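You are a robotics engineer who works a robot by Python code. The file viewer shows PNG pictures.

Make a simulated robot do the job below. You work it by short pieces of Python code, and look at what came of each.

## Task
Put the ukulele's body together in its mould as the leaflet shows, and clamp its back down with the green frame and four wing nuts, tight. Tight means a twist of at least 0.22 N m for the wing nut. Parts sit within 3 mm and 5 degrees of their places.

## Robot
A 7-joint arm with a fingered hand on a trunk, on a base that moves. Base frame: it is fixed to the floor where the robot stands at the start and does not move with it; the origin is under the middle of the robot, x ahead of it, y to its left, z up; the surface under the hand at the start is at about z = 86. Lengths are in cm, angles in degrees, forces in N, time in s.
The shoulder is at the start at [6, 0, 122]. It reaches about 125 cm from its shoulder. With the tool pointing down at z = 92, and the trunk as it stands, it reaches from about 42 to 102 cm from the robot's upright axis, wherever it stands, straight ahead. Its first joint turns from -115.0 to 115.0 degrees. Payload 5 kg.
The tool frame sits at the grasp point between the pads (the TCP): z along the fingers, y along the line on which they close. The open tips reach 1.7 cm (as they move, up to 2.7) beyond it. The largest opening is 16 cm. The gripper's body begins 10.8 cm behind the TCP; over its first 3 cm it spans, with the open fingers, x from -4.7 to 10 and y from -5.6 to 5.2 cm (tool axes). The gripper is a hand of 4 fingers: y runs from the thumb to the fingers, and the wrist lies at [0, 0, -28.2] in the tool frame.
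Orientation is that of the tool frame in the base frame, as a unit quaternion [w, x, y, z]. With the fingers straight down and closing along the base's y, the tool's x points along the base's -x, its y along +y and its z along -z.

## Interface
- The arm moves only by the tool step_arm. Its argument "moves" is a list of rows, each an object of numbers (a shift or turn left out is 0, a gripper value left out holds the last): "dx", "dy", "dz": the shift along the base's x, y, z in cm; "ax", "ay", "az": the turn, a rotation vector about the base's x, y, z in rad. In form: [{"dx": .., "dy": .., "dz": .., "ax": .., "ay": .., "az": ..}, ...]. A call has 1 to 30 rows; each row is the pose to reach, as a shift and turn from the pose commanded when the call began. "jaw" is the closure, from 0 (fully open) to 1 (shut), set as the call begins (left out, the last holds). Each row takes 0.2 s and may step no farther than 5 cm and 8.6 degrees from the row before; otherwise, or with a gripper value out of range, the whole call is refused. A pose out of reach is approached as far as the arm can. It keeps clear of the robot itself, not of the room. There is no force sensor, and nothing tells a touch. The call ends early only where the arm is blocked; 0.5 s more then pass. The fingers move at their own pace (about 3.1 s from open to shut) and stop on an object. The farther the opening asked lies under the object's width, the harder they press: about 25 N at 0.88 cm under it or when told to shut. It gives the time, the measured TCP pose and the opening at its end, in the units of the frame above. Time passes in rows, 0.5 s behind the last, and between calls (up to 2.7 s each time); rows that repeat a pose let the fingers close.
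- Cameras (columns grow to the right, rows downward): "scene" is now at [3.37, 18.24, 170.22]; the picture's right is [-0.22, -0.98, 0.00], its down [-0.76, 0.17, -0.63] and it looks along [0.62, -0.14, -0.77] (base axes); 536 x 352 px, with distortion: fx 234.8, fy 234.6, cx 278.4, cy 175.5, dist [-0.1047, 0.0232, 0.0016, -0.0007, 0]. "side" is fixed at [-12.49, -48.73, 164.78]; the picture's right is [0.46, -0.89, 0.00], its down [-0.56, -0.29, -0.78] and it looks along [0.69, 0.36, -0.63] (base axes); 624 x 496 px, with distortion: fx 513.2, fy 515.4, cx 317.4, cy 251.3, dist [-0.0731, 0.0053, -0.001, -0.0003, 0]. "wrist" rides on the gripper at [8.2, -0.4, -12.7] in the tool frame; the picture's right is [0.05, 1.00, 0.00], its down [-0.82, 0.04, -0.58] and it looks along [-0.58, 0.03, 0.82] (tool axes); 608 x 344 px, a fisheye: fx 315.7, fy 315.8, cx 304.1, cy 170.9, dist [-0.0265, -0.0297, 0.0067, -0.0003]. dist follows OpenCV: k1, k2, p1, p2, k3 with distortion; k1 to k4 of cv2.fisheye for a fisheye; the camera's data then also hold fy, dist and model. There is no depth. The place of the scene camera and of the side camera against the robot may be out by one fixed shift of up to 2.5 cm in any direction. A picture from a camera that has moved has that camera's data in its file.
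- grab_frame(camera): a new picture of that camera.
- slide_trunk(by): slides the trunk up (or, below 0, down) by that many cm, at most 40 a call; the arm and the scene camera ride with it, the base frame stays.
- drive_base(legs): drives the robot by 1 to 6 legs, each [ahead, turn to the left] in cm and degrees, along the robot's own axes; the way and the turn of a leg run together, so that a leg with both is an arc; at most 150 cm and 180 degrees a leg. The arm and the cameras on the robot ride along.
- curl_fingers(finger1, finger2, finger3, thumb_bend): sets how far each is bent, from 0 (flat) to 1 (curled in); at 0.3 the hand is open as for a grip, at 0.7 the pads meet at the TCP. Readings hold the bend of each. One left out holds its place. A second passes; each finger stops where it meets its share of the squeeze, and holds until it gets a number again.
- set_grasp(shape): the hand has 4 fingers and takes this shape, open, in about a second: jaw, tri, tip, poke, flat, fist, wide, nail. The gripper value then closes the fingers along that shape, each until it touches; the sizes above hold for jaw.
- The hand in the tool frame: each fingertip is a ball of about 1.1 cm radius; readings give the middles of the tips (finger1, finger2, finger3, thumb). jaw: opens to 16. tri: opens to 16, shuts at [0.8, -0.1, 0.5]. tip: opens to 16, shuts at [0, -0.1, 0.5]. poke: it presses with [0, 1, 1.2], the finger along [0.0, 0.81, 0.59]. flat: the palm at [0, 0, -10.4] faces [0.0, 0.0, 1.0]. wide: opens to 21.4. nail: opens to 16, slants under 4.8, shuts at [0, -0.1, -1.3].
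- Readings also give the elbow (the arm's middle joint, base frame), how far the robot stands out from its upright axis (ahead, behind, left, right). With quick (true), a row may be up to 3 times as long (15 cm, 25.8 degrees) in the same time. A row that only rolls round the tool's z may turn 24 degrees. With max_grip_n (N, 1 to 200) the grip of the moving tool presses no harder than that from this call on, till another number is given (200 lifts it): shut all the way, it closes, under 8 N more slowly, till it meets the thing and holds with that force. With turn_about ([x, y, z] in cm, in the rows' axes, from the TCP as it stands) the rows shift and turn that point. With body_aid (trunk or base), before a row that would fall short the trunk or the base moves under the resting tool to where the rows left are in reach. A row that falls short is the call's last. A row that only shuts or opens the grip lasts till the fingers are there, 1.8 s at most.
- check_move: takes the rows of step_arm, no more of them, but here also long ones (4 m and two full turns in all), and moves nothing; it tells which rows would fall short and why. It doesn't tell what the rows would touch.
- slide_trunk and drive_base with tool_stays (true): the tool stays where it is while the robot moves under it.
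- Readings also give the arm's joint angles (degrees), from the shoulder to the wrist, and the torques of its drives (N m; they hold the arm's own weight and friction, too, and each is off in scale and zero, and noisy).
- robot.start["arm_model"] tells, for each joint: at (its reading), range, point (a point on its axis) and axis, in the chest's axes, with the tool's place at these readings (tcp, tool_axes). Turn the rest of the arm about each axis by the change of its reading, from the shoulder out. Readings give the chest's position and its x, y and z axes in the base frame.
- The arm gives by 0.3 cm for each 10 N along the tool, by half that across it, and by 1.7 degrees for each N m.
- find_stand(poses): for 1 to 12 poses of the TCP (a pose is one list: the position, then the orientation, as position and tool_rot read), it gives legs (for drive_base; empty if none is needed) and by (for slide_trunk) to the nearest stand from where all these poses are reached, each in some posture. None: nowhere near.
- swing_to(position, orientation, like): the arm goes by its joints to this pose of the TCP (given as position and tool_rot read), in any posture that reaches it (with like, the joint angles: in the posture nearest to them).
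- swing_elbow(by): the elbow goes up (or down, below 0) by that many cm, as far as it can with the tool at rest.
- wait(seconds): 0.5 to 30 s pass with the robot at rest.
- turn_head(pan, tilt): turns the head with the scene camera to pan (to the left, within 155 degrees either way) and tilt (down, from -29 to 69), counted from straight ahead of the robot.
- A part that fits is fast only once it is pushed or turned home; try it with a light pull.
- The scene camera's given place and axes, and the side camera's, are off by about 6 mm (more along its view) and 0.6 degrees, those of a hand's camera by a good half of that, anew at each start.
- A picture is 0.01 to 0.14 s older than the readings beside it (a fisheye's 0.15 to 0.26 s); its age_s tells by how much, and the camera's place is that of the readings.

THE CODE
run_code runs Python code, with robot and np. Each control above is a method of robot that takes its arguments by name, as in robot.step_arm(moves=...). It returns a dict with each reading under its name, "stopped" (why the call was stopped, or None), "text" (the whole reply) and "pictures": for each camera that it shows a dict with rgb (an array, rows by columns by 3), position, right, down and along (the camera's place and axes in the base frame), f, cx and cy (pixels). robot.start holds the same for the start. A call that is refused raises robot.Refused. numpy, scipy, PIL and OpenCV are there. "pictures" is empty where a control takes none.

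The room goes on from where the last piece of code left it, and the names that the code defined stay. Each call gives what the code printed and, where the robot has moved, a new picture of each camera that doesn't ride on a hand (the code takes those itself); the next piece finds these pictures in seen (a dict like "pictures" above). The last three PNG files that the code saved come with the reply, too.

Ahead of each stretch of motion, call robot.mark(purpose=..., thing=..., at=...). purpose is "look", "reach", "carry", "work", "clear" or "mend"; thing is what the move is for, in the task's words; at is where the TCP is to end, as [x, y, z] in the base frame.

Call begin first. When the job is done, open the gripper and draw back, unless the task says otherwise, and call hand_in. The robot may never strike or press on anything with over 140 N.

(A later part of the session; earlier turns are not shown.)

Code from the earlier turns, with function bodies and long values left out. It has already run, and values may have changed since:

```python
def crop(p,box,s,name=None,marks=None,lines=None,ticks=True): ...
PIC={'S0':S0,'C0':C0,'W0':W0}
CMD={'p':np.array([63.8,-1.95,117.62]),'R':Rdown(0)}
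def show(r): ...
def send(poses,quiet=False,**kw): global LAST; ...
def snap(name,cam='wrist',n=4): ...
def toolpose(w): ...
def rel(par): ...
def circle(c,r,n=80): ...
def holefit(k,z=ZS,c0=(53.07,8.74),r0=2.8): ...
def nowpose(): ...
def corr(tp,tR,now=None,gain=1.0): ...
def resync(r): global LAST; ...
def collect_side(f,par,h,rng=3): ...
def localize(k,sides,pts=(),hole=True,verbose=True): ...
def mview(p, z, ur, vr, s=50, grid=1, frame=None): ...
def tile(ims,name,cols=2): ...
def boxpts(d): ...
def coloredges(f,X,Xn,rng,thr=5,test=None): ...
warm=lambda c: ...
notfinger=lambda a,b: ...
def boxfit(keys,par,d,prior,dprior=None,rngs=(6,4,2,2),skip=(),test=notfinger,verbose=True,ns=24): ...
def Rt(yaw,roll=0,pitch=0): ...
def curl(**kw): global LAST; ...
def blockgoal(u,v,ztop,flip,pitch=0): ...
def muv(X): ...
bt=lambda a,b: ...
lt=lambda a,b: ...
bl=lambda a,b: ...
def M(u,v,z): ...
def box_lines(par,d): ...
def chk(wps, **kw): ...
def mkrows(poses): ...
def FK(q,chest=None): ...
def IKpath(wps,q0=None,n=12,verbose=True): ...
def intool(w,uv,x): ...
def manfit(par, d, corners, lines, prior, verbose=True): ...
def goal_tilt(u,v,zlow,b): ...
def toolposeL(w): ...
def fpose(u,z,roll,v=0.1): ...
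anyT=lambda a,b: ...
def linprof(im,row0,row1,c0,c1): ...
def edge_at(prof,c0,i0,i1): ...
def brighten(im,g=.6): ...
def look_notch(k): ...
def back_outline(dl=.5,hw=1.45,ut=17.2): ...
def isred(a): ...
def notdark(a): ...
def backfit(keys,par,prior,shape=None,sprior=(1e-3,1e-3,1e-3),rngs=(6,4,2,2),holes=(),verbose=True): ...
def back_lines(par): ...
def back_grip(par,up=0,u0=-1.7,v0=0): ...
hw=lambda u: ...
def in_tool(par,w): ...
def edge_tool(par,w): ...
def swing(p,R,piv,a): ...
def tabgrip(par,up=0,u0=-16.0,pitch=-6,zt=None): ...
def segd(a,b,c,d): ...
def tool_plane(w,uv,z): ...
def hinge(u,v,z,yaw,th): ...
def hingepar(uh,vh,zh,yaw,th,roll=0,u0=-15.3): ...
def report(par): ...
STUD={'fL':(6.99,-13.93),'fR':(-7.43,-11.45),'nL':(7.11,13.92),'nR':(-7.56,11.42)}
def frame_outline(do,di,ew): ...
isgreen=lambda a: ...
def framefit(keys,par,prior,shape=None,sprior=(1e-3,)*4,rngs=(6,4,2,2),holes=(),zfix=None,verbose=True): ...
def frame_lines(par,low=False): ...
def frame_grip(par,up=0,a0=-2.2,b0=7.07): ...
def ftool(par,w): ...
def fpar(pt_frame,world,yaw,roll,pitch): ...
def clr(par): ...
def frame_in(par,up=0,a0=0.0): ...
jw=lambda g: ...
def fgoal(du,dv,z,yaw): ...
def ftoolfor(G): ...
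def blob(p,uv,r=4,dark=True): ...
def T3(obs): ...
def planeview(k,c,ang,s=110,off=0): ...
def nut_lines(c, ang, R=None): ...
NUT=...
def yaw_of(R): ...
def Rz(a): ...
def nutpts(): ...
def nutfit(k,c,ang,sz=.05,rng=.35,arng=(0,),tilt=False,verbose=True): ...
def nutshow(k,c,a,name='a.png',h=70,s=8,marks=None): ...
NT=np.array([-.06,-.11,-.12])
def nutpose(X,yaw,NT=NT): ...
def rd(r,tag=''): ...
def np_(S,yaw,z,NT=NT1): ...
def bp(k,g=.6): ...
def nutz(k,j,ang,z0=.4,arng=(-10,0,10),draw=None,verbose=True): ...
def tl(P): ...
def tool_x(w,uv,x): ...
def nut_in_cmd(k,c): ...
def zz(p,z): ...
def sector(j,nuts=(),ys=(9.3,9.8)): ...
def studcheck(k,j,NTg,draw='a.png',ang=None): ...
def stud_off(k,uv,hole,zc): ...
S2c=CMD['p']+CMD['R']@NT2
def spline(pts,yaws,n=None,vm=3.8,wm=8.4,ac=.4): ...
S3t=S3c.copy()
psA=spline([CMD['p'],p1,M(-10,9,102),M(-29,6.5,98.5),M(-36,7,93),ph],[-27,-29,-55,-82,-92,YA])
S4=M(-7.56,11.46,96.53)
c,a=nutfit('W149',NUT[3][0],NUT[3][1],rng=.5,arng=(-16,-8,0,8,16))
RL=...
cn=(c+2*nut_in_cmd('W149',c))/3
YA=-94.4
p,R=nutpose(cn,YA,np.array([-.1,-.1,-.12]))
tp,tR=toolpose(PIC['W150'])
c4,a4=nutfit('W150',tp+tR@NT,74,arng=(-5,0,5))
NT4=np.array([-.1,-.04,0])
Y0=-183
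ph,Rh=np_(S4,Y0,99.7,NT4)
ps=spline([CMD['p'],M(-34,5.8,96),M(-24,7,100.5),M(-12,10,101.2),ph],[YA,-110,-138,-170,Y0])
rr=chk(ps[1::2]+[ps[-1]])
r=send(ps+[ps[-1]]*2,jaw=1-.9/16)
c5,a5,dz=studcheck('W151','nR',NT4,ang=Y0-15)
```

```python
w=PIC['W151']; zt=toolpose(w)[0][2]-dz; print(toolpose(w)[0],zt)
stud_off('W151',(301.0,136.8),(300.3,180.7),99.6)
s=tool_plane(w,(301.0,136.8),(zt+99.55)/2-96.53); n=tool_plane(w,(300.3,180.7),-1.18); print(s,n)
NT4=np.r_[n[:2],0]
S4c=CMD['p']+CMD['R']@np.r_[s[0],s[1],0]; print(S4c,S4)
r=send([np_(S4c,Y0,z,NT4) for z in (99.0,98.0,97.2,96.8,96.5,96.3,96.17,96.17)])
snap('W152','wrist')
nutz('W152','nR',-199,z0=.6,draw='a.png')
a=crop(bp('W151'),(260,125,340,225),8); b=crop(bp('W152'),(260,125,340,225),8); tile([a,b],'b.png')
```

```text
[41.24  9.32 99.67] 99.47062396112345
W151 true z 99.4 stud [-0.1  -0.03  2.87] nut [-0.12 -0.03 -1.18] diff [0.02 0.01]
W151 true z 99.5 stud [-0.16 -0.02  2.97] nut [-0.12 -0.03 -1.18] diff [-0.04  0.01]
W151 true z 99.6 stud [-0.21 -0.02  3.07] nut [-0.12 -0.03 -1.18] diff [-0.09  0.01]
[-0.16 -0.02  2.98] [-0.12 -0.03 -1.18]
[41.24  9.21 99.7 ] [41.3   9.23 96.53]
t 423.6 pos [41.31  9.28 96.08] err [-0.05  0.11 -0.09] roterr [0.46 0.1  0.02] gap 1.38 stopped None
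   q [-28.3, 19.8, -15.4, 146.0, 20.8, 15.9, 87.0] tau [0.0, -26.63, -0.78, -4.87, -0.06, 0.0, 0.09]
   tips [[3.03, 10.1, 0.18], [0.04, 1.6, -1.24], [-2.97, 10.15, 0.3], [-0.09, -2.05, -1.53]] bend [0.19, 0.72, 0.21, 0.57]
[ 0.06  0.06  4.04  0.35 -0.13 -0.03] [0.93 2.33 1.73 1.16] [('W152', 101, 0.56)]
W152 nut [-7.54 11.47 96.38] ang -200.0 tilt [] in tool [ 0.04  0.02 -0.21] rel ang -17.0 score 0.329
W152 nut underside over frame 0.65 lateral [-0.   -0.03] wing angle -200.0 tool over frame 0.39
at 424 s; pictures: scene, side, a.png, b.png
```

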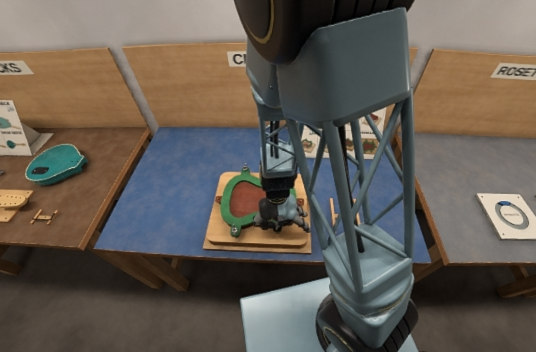

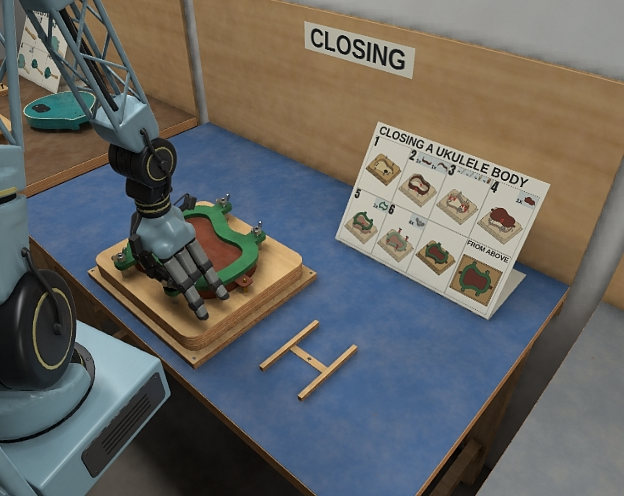

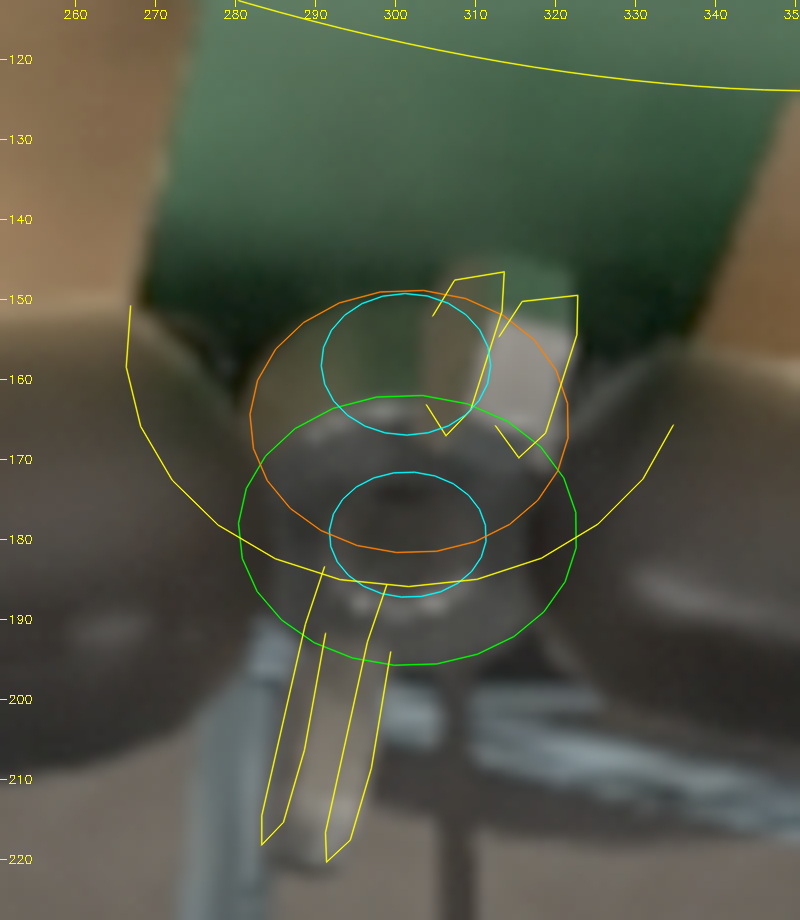

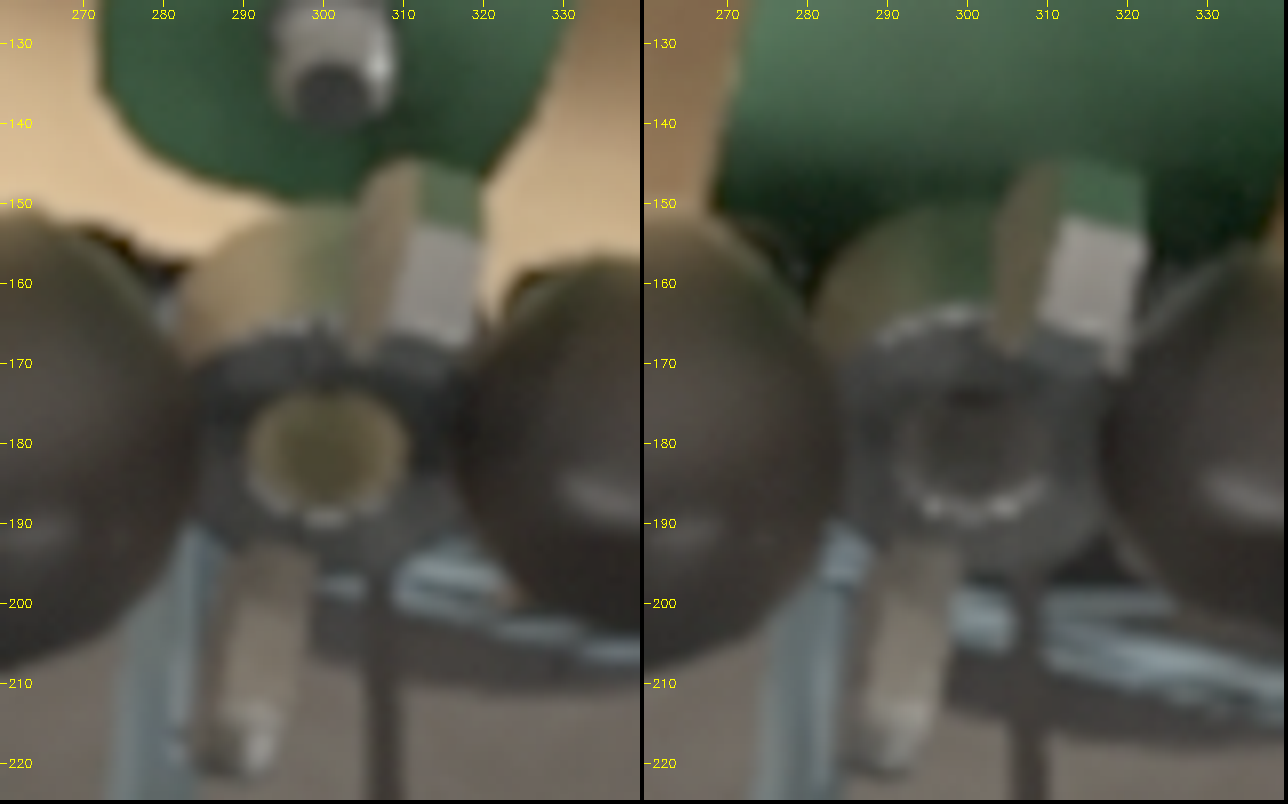

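```python
S4t=S4c.copy(); S4t[:2]=(S4c[:2]+S4[:2])/2
NT4=np.array([-.07,-.02,0])
for YE in (-315,-310,-305,-300):
    ys=np.linspace(Y0,YE,17)[1:]
    ps=[np_(S4t,y,96.12-0.1*i/15,NT4) for i,y in enumerate(ys)]
    ps=ps+[ps[-1]]+[np_(S4t,YE,z,NT4) for z in (96.3,96.6,96.6)]
    rr=robot.check_move(moves=mkrows(ps)); print(YE,rr['text'][:200])
    if 'every row' in rr['text']: break
robot.mark(purpose='work',thing='wing nut',at=list(np.round(np_(S4t,YE,96.0,NT4)[0],2)))
r=send(ps)
snap('W153','wrist')
crop(bp('W153'),(240,100,360,240),8,'b.png')
nutz('W153','nR',YE+5,z0=.4,arng=np.arange(-30,31,5),draw='a.png')
```

```text
-315 every row is in reach
fingertips at the last pose, as now bent (base frame): [[31.9, 14.3, 96.4], [40.1, 10.4, 97.8], [36.2, 18.5, 96.4], [42.6, 7.8, 98.1]]
t 427.9 pos [41.19  9.46 96.58] err [-0.02  0.27 -0.02] roterr [-0.12 -0.3   0.03] gap 1.3 stopped None
   q [-74.2, 40.7, -68.7, 146.3, 70.1, 40.2, 172.2] tau [0.56, -27.85, -9.75, -5.4, 0.19, -0.57, 0.04]
   tips [[3.02, 10.26, 0.21], [0.04, 1.6, -1.24], [-2.98, 9.46, 0.38], [0.0, -1.99, -1.4]] bend [0.18, 0.72, 0.27, 0.57]
[ 0.21  0.03  4.18  0.16 -0.3   0.22] [0.93 2.33 1.73 1.16] [('W153', 144, 0.45)]
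W153 nut [-7.33 11.58 96.3 ] ang -326.0 tilt [] in tool [-0.1   0.06  0.17] rel ang -11.1 score 0.486
W153 nut underside over frame 0.29 lateral [-0.09  0.08] wing angle -326.0 tool over frame 0.55
at 428 s; pictures: scene, side, b.png, a.png
```

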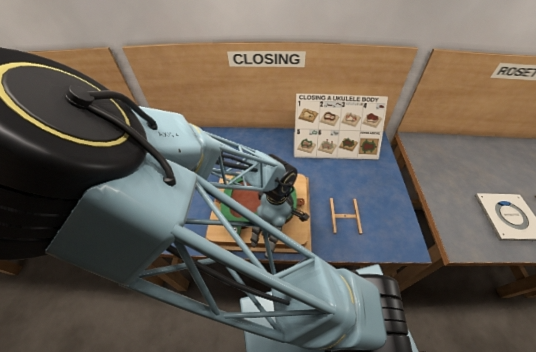

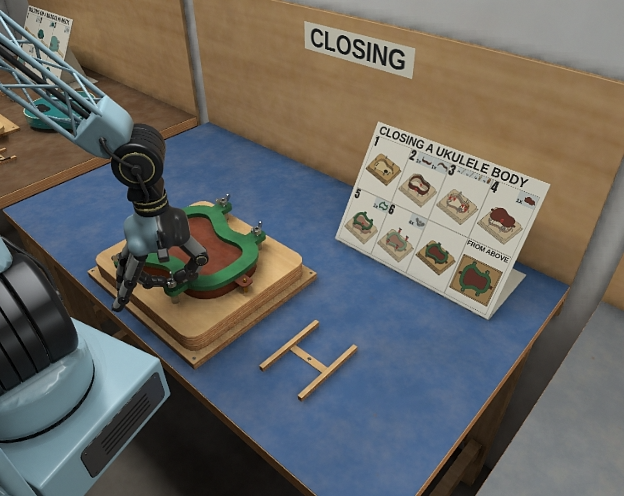

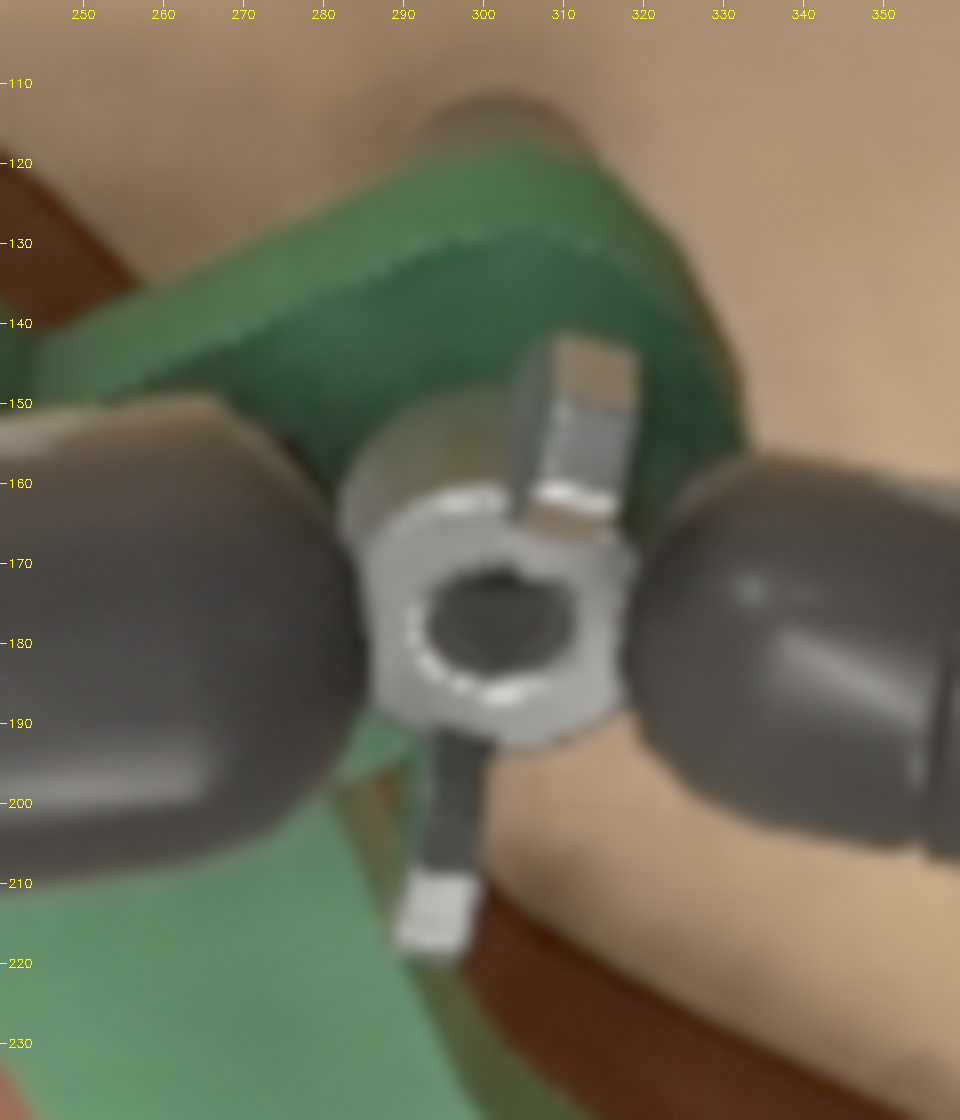

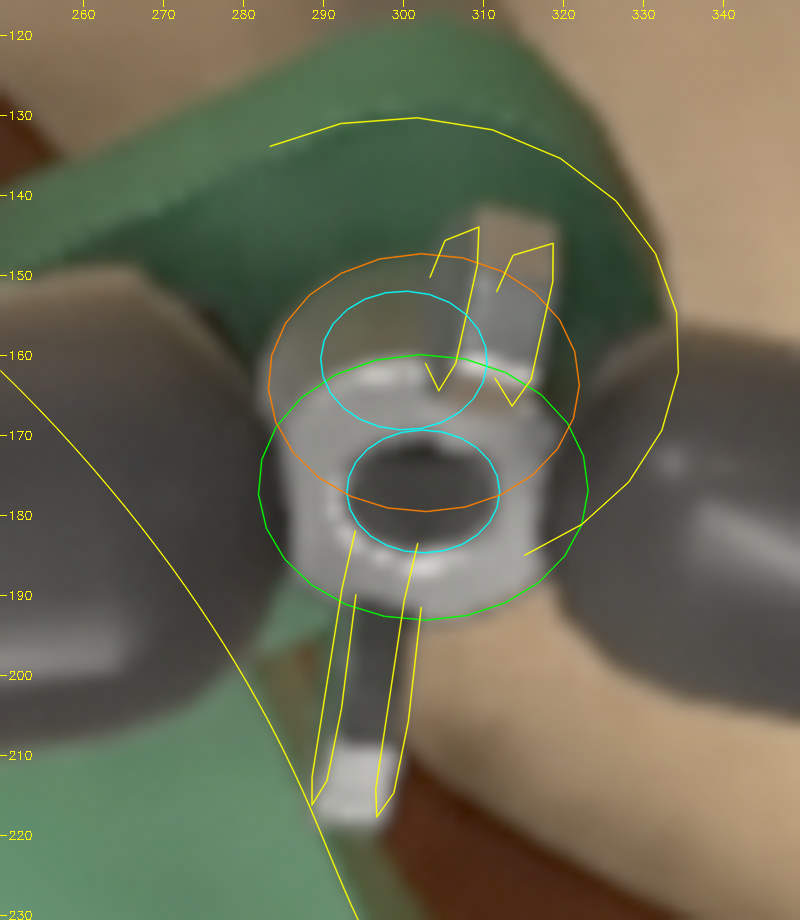

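```python
SC={'fR':M(*STUD['fR'],96.53),'fL':S2c.copy(),'nL':S3t.copy(),'nR':S4t.copy()}
for k in SC: print(k,SC[k].round(2),M(*STUD[k],0).round(2))
WA={'fR':-2.8,'fL':-24.,'nL':-2.,'nR':34.}
P4=zz(SC['nR'],101.0)
robot.mark(purpose='reach',thing='wing nut',at=list(np.round(zz(P4,97.9),1)))
ps=[(CMD['p'].copy(),CMD['R'].copy())]+[(zz(P4,z),Rt(y)) for z,y in ((97.3,-315),(98.6,-313),(99.9,-306),(100.7,-298),(101,-290))]
r=send(ps,jaw=1-3.1/16)
r=robot.set_grasp(shape='jaw'); LAST=r; show(r)
def rolls(p,y0,y1,wm=21.,ac=10.):
    # pure roll rows with easing
    L=abs(y1-y0); g=np.linspace(0,L,1001); gm=(g[1:]+g[:-1])/2
    vel=np.minimum(wm,np.minimum(np.sqrt(2*ac*gm),np.sqrt(2*ac*(L-gm)))); t=np.r_[0,np.cumsum(np.diff(g)/vel)]; n=max(1,int(np.ceil(t[-1])))
    return [(np.array(p,float),Rt(y0+np.sign(y1-y0)*s)) for s in np.interp(np.arange(1,n+1)/n*t[-1],t,g)]
ps=rolls(P4,-290,59)
print(len(ps),robot.check_move(moves=mkrows(ps+[(zz(P4,97.9),Rt(59))]))['text'])
```

```text
fR [63.47  3.44 96.53] [63.47  3.44  0.  ]
fL [69.7  16.76 96.17] [69.59 16.73  0.  ]
nL [42.6  23.93 99.7 ] [42.71 24.04  0.  ]
nR [41.27  9.22 99.7 ] [41.34  9.22  0.  ]
t 430.6 pos [ 41.35   9.3  100.95] err [ 0.08  0.08 -0.05] roterr [-0.22 -0.29  0.05] gap 3.17 stopped None
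   q [-80.8, 35.9, -76.8, 145.5, 58.7, 41.6, 156.5] tau [0.06, -23.59, -7.95, -7.0, -0.01, 0.02, -0.08]
   tips [[3.03, 12.32, -1.24], [-0.01, 2.62, -1.21], [-2.94, 12.18, -1.17], [0.05, -2.74, -1.42]] bend [0.02, 0.67, 0.03, 0.52]
t 431.5 pos [ 41.37   9.26 100.94] err [ 0.1   0.04 -0.06] roterr [-0.06 -0.32 -0.11] gap 15.92 stopped None
   q [-80.8, 35.9, -76.8, 145.5, 58.8, 41.6, 156.6] tau [0.25, -23.18, -8.01, -7.79, -0.04, 0.07, -0.03]
   tips [[3.06, 9.48, 0.5], [0.06, 8.85, 0.71], [-2.99, 9.62, 0.49], [0.06, -8.83, 0.61]] bend [0.27, 0.31, 0.26, 0.32]
19 every row is in reach
fingertips at the last pose, as now bent (base frame): [[31.6, 11.6, 97.4], [33.7, 13.8, 97.2], [34.6, 16.8, 97.4], [48.8, 4.7, 97.3]]
at 432 s; pictures: scene, side
```

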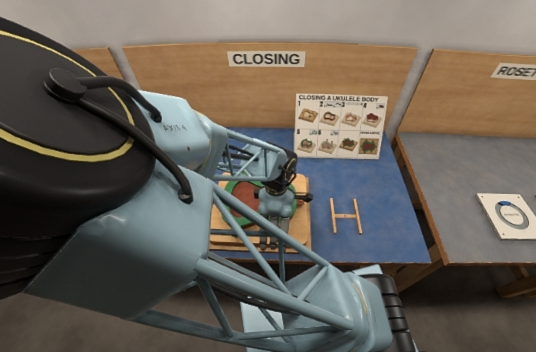

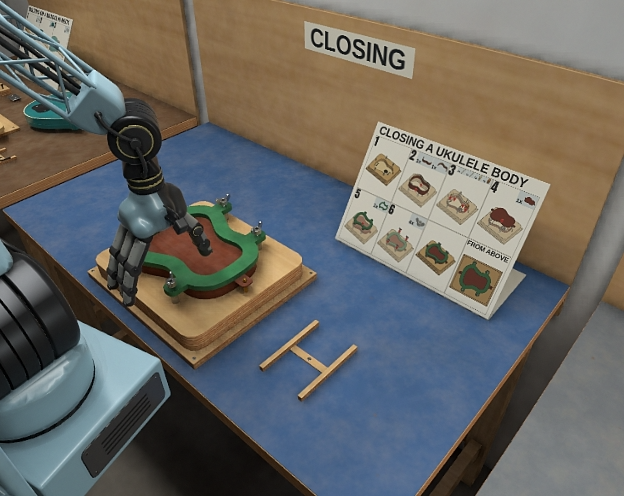

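```python
ZW=97.92
ps=rolls(P4,-290,59)+[(zz(P4,z),Rt(59)) for z in (100.3,99.2,98.4,98.05,ZW,ZW)]
r=send(ps,jaw=1-3.4/16)
snap('W154','wrist')
crop(bp('W154'),(150,60,450,300),5,'b.png')
nutz('W154','nR',34,z0=.4,arng=np.arange(-10,11,5),draw='a.png')
```

```text
t 436.9 pos [41.27  9.37 97.79] err [-0.    0.15 -0.13] roterr [-0.26 -0.01 -0.08] gap 3.42 stopped None
   q [-11.7, 16.6, 3.3, 145.8, -3.6, 17.7, -130.3] tau [0.76, -24.65, 1.11, -6.74, -0.06, -0.05, 0.0]
   tips [[2.95, 2.75, 0.6], [0.04, 2.72, 0.55], [-2.94, 2.82, 0.56], [-0.04, -2.91, 0.34]] bend [0.62, 0.62, 0.62, 0.61]
[ 0.12 -0.03  4.22 -0.05 -0.57  0.23] [0.93 2.33 1.73 1.16] [('W154', 194, 0.49)]
W154 nut [-7.38 11.53 96.29] ang 32.8 tilt [] in tool [-0.08  0.09  1.63] rel ang -26.1 score 0.635
W154 nut underside over frame 0.32 lateral [-0.1   0.06] wing angle 32.8 tool over frame 2.01
at 437 s; pictures: scene, side, b.png, a.png
```

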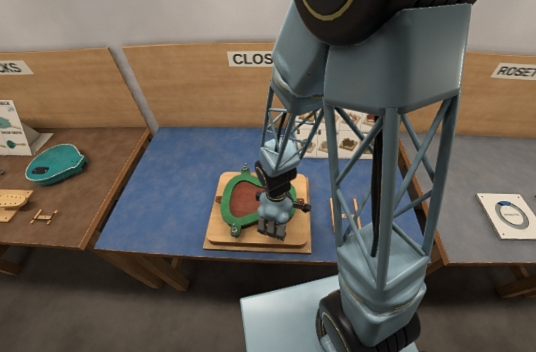

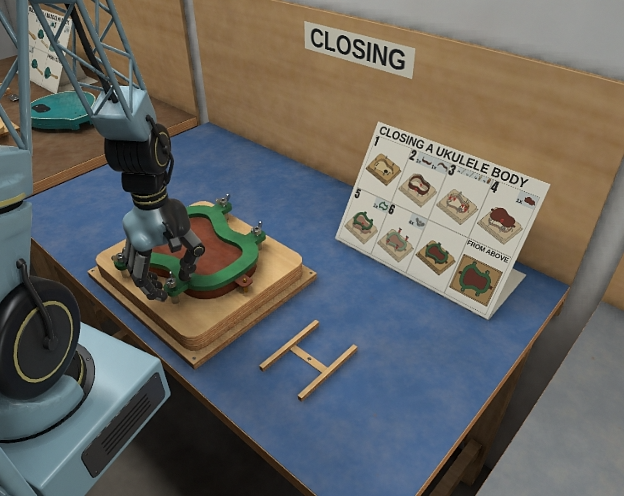

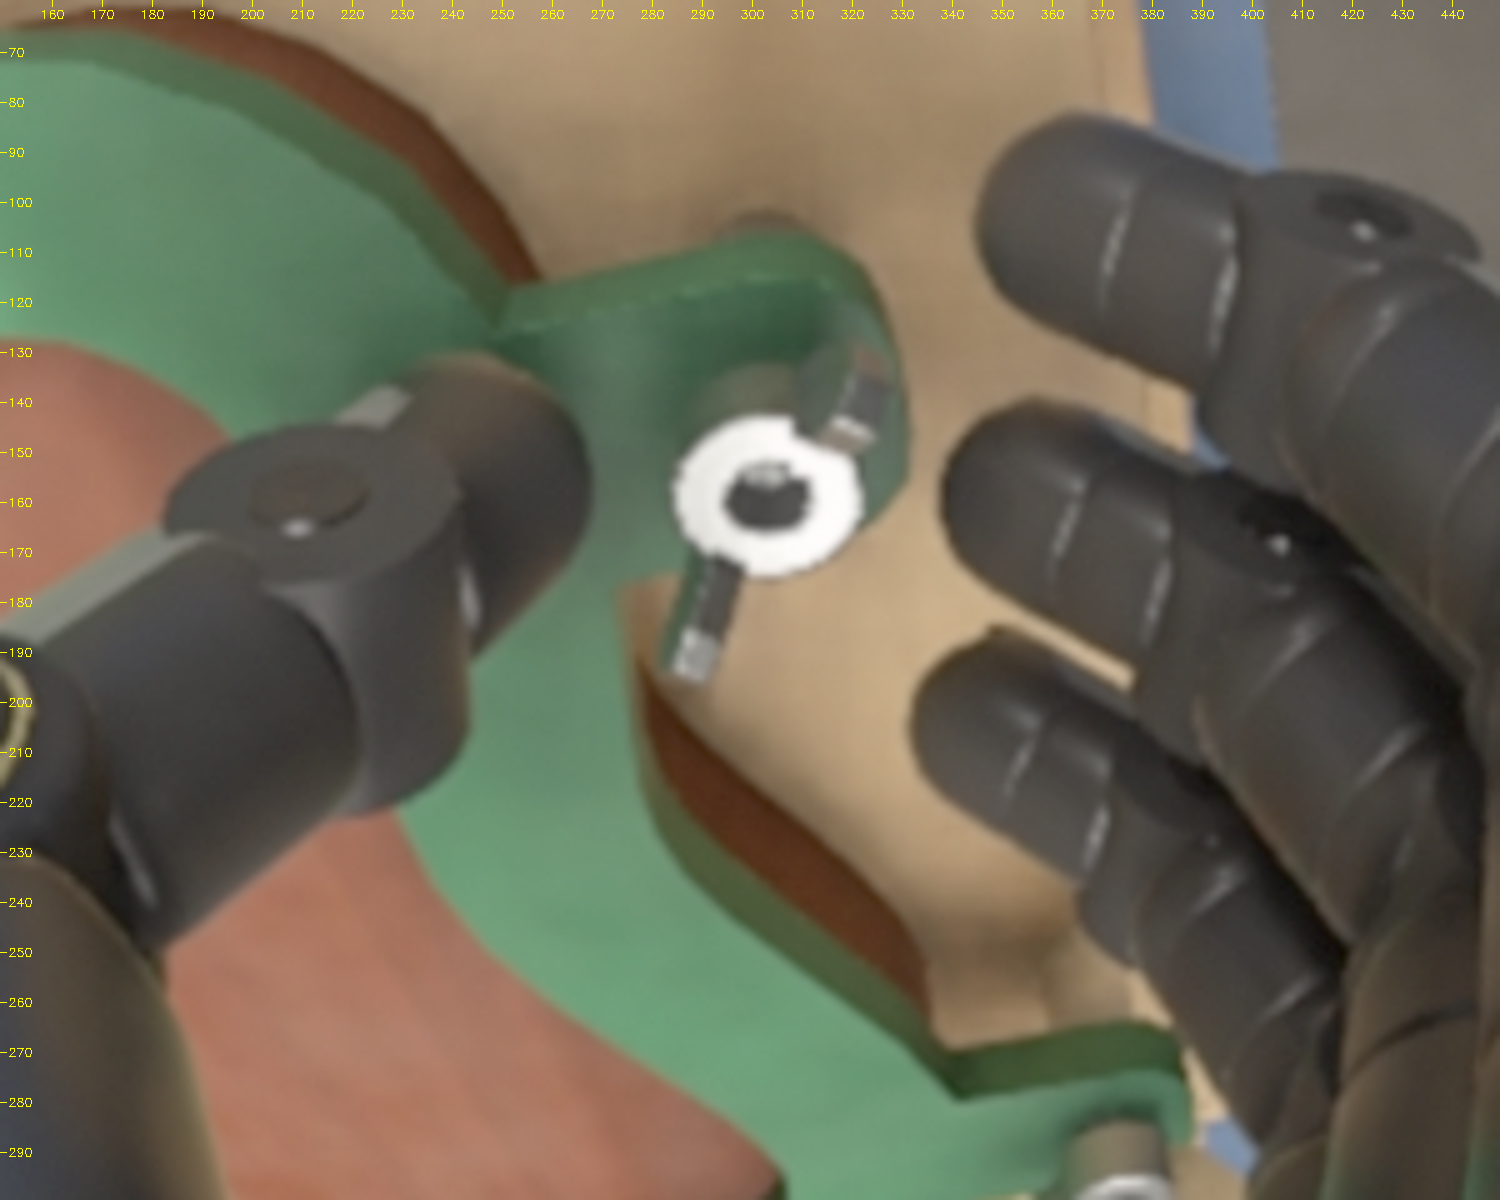

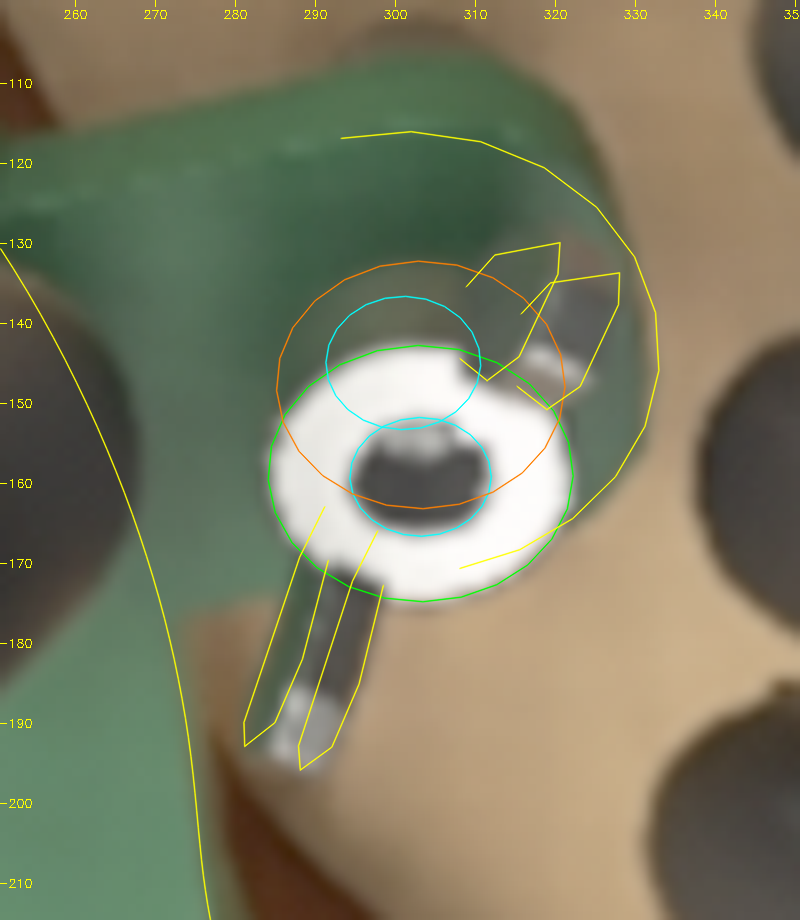

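```python
PW=zz(SC['nR'],ZW)
robot.mark(purpose='work',thing='wing nut',at=list(np.round(PW,1)))
ps=rolls(PW,59,-136,wm=18,ac=7)
r=send([(PW,Rt(59))]+ps,jaw=1-1.4/16,max_grip_n=9)
snap('W155','wrist')
crop(bp('W155'),(220,100,400,240),8,'b.png')
nutz('W155','nR',-136,z0=.3,arng=np.arange(-30,51,10),draw='a.png')
```

```text
t 441.2 pos [41.22  9.22 97.92] err [-0.05 -0.    0.  ] roterr [0.32 0.13 0.05] gap 1.31 stopped None
   q [-57.4, 23.1, -47.3, 145.8, 44.6, 24.7, 16.8] tau [0.76, -22.48, -2.91, -7.21, -0.04, -0.46, 0.01]
   tips [[2.95, 1.76, 0.58], [-0.06, 1.97, 0.73], [-3.0, 1.57, 0.57], [-0.05, -2.03, 0.48]] bend [0.67, 0.65, 0.67, 0.67]
[-0.14  0.02  4.23 -0.49 -0.05 -0.43] [0.93 2.33 1.73 1.16] [('W155', 83, 0.33)]
W155 nut [-7.56 11.68 96.22] ang -83.8 tilt [] in tool [-0.01  0.14  1.76] rel ang 52.2 score 0.626
W155 nut underside over frame 0.43 lateral [-0.1   0.09] wing angle -83.8 tool over frame 2.04
at 441 s; pictures: scene, side, b.png, a.png
```

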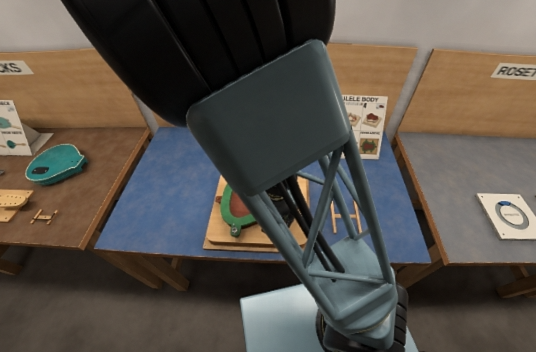

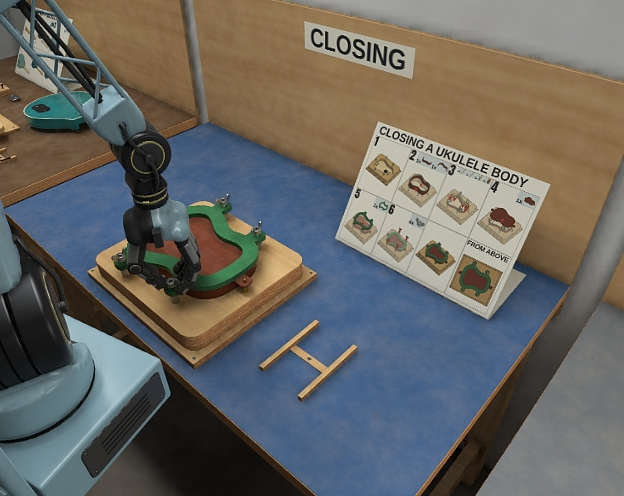

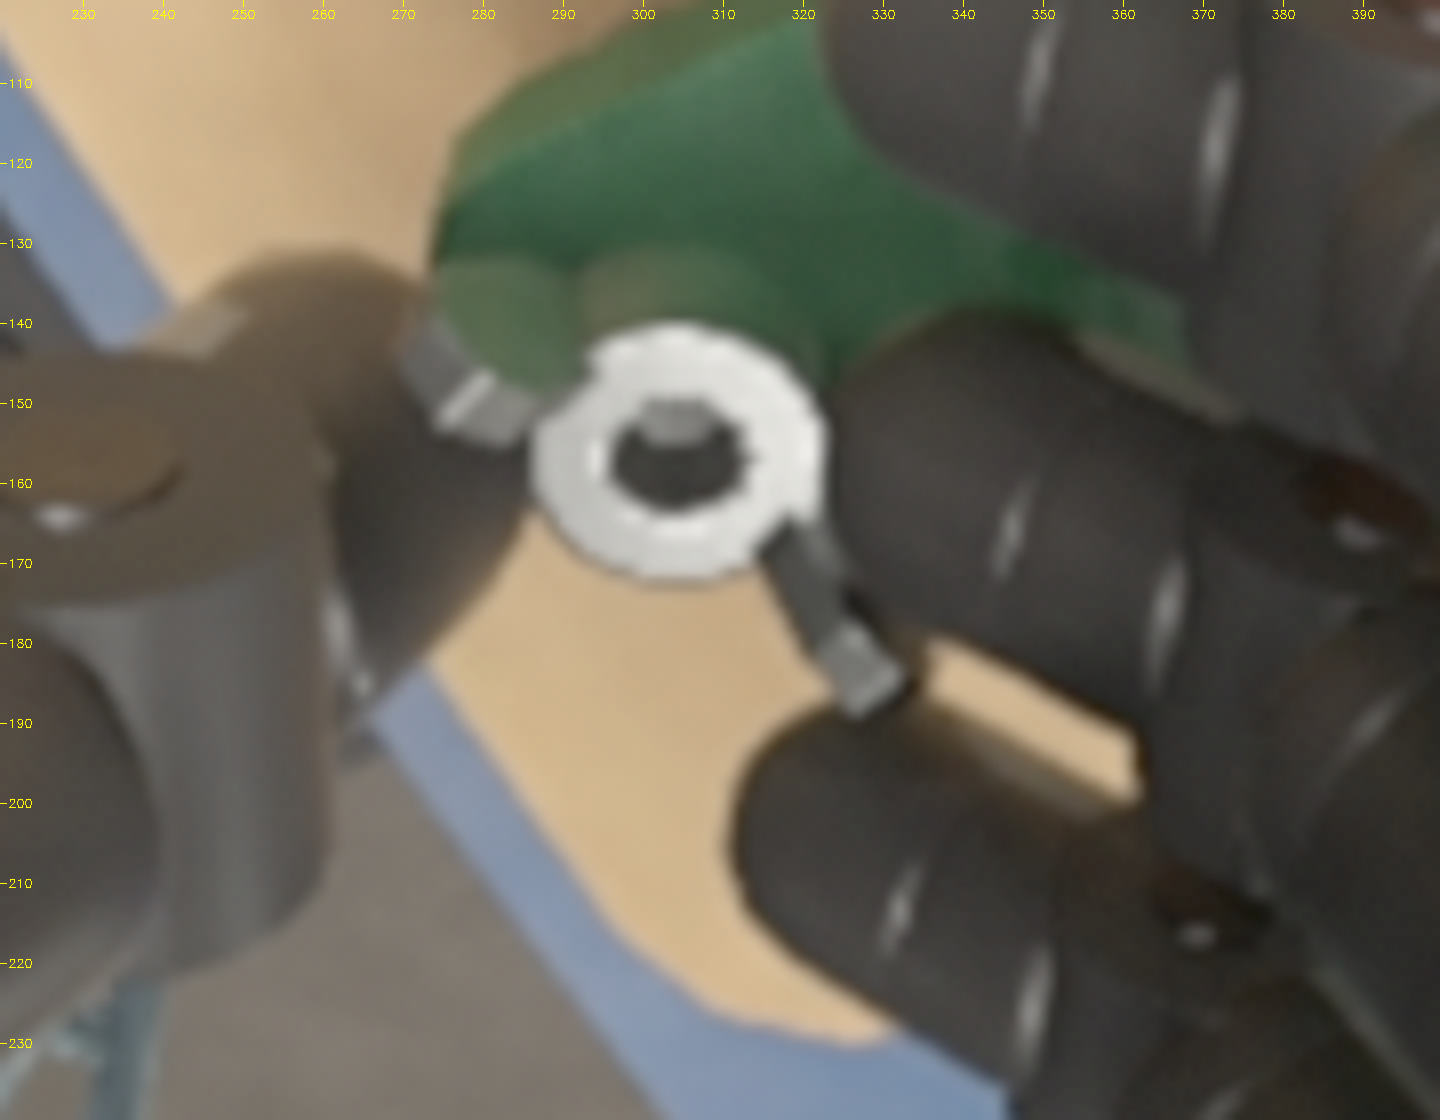

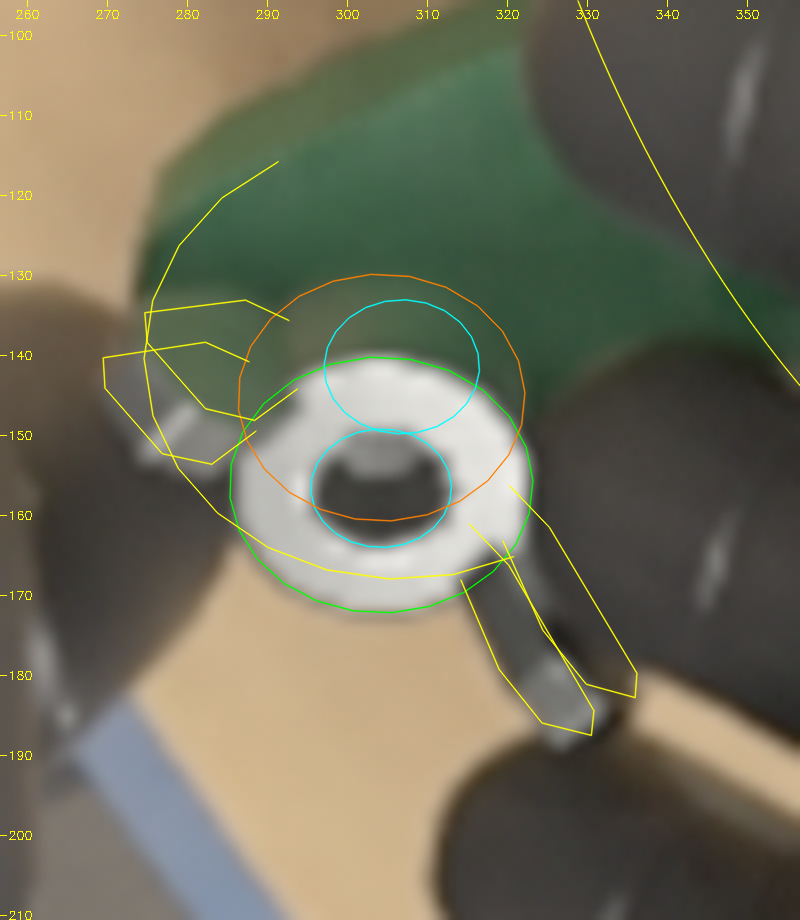

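```python
ps=rolls(PW,-136,-281,wm=20,ac=8)
print(robot.check_move(moves=mkrows(ps))['text'][:100])
r=send(ps+[ps[-1]])
snap('W156','wrist')
nutz('W156','nR',-229,z0=.25,arng=np.arange(-10,11,10))
def gauge(keys,name='a.png'):
    ims=[]
    for k in keys:
        f=bp(k,.8); ims.append(crop(f,(282,135,324,180),14))
    tile(ims,name,cols=min(3,len(ims)))
gauge(['W154','W155','W156'])
crop(bp('W156'),(220,100,400,240),8,'b.png')
```

```text
every row is in reach
fingertips at the last pose, as now bent (base frame): [[39.1, 6.6, 97.3], [39
t 443.6 pos [41.44  9.25 98.  ] err [0.17 0.03 0.08] roterr [ 0.07 -0.09  0.13] gap 1.46 stopped None
   q [-78.0, 43.7, -74.6, 145.9, 69.4, 45.4, 138.3] tau [1.67, -26.48, -8.46, -3.98, -0.39, -0.5, 0.09]
   tips [[2.95, 1.76, 0.58], [-0.03, 1.96, 0.74], [-3.0, 1.57, 0.57], [-0.02, -2.14, 0.33]] bend [0.67, 0.66, 0.67, 0.66]
[ 0.07  0.02  4.29 -0.2  -0.53  0.1 ] [0.93 2.33 1.73 1.16] [('W156', 210, 0.51)]
W156 nut [-7.41 11.6  96.21] ang -229.6 tilt [] in tool [-0.06  0.12  1.82] rel ang 51.3 score 0.655
W156 nut underside over frame 0.23 lateral [-0.12  0.02] wing angle -229.6 tool over frame 2.06
at 444 s; pictures: scene, side, a.png, b.png
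```

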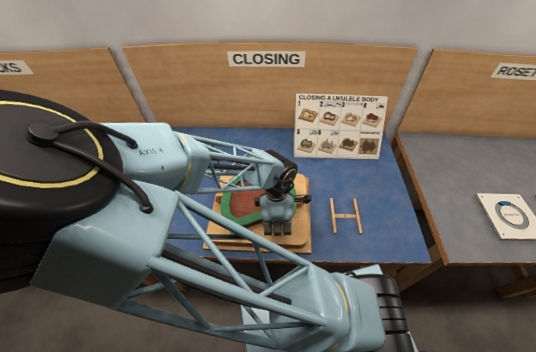

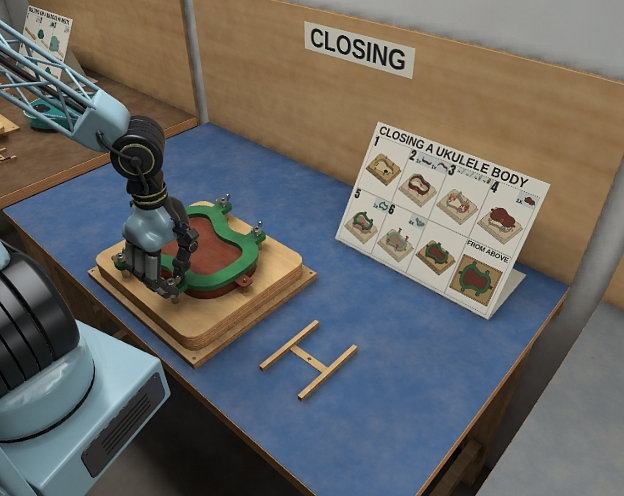

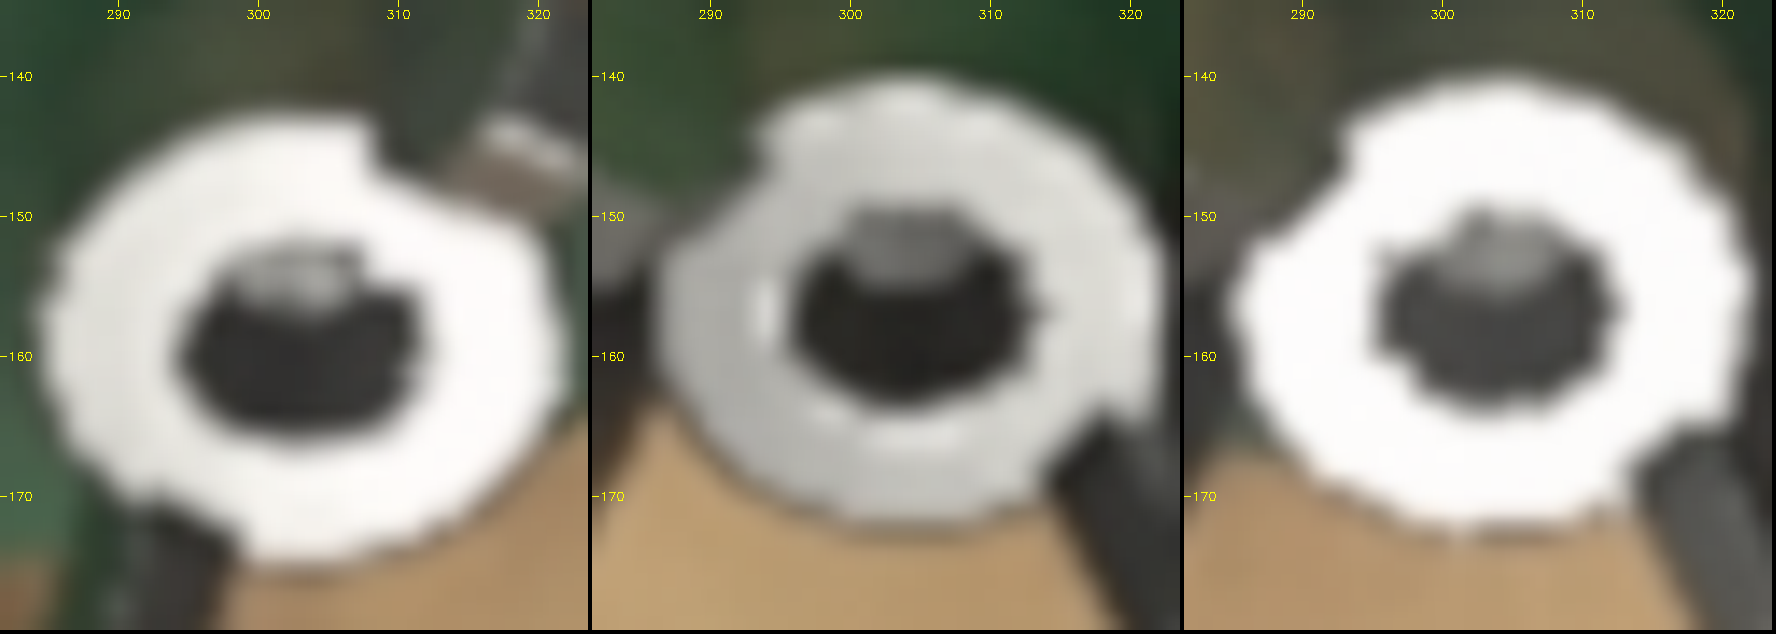

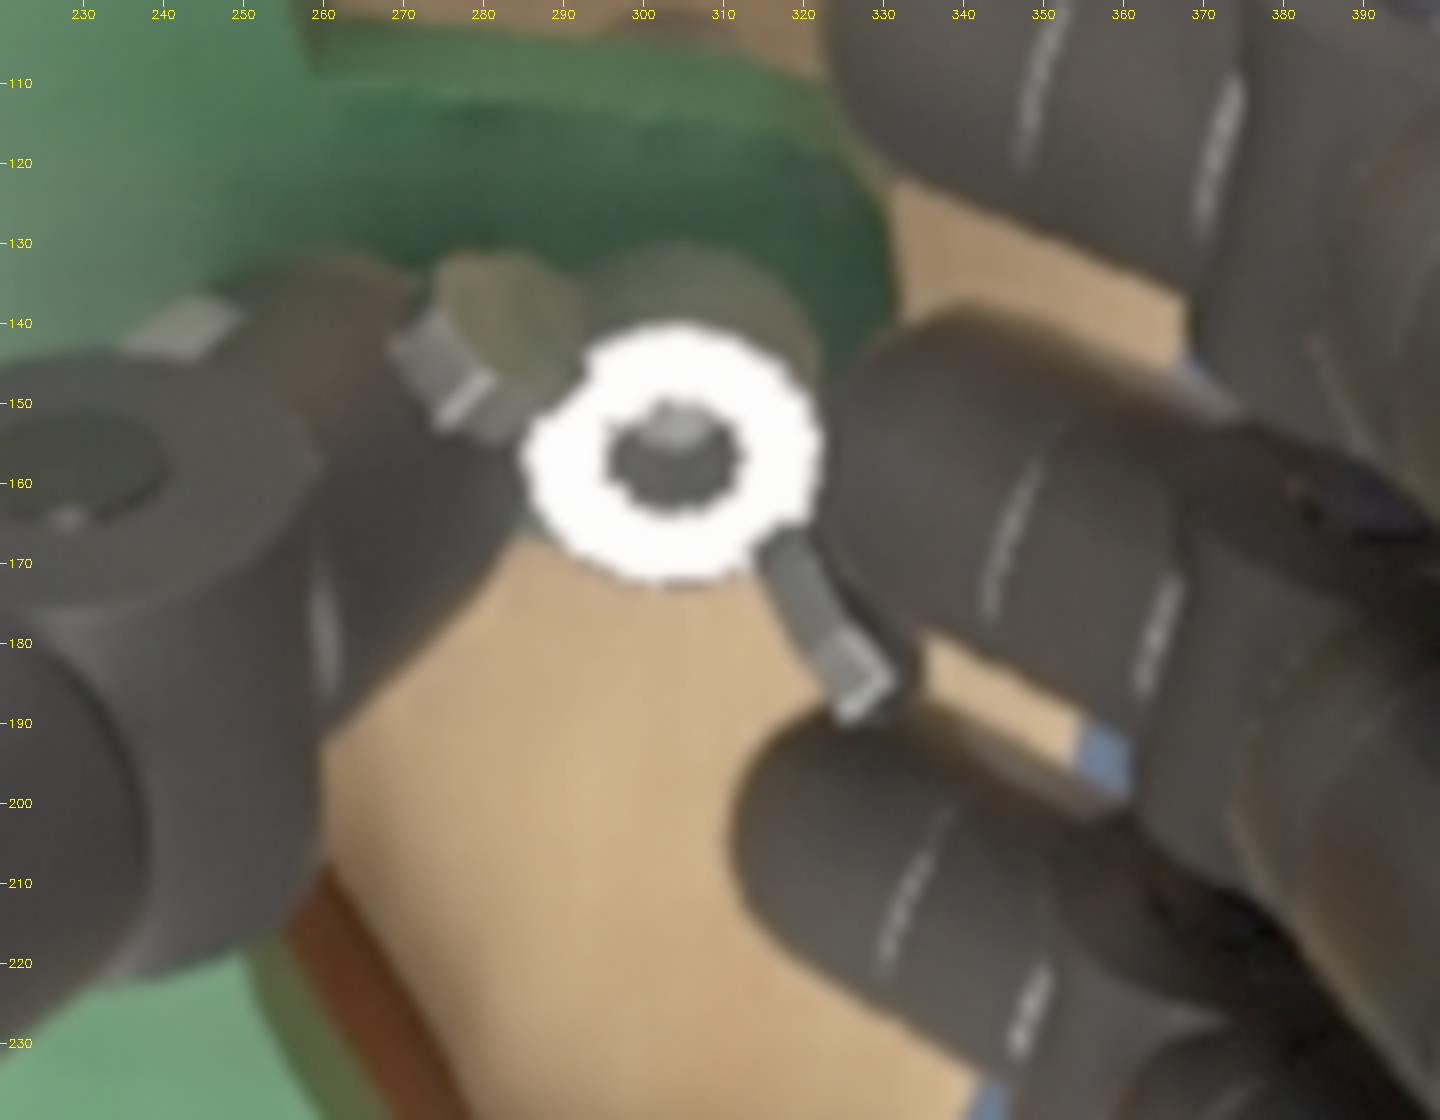

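```python
def depth(k,hole,edge_y,rs=.32,h=.35):
    w=PIC[k]; zt=2.05-1.08-h; n=tool_plane(w,hole,zt)
    ds=np.linspace(0,1.2,121); xs=np.array([tool_plane(w,(hole[0],edge_y),zt+d)[0] for d in ds])
    d=np.interp(-(n[0]-rs),-xs,ds); return d,n
# stud top radius from hover pictures
w=PIC['W141']; print('stud top',np.linalg.norm(tool_plane(w,(296.5,133.2),3.05)-tool_plane(w,(308.3,133.2),3.05))/2,np.linalg.norm(tool_plane(w,(302.4,128.1),3.05)-tool_plane(w,(302.4,138.3),3.05))/2)
for k,hole,e in (('W154',(303,159.2),157.2),('W155',(304.3,156.6),155.2),('W156',(304,156.7),155.7)):
    d,n=depth(k,hole,e,.33); print(k,'depth %.2f'%d,'over frame %.2f'%(.85-1.08+d),n.round(2))
w=PIC['W154']; print('thumb J1',tool_x(w,(212,160),1.3).round(2),'finger J1',tool_x(w,(403,166),1.1).round(2),w['tips'])
crop(bp('W129'),(0,100,608,344),3,'a.png')
```

```text
stud top 0.3321433001911539 0.3273628306760619
W154 depth 0.70 over frame 0.47 [-0.13  0.09  0.62]
W155 depth 0.65 over frame 0.42 [0.03 0.14 0.62]
W156 depth 0.61 over frame 0.38 [0.03 0.13 0.62]
thumb J1 [ 1.3  -3.8  -1.91] finger J1 [ 1.1   4.49 -1.42] [[ 2.95  2.75  0.6 ]
 [ 0.04  2.72  0.55]
 [-2.94  2.82  0.56]
 [-0.04 -2.91  0.34]]
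at 444 s; pictures: a.png
```

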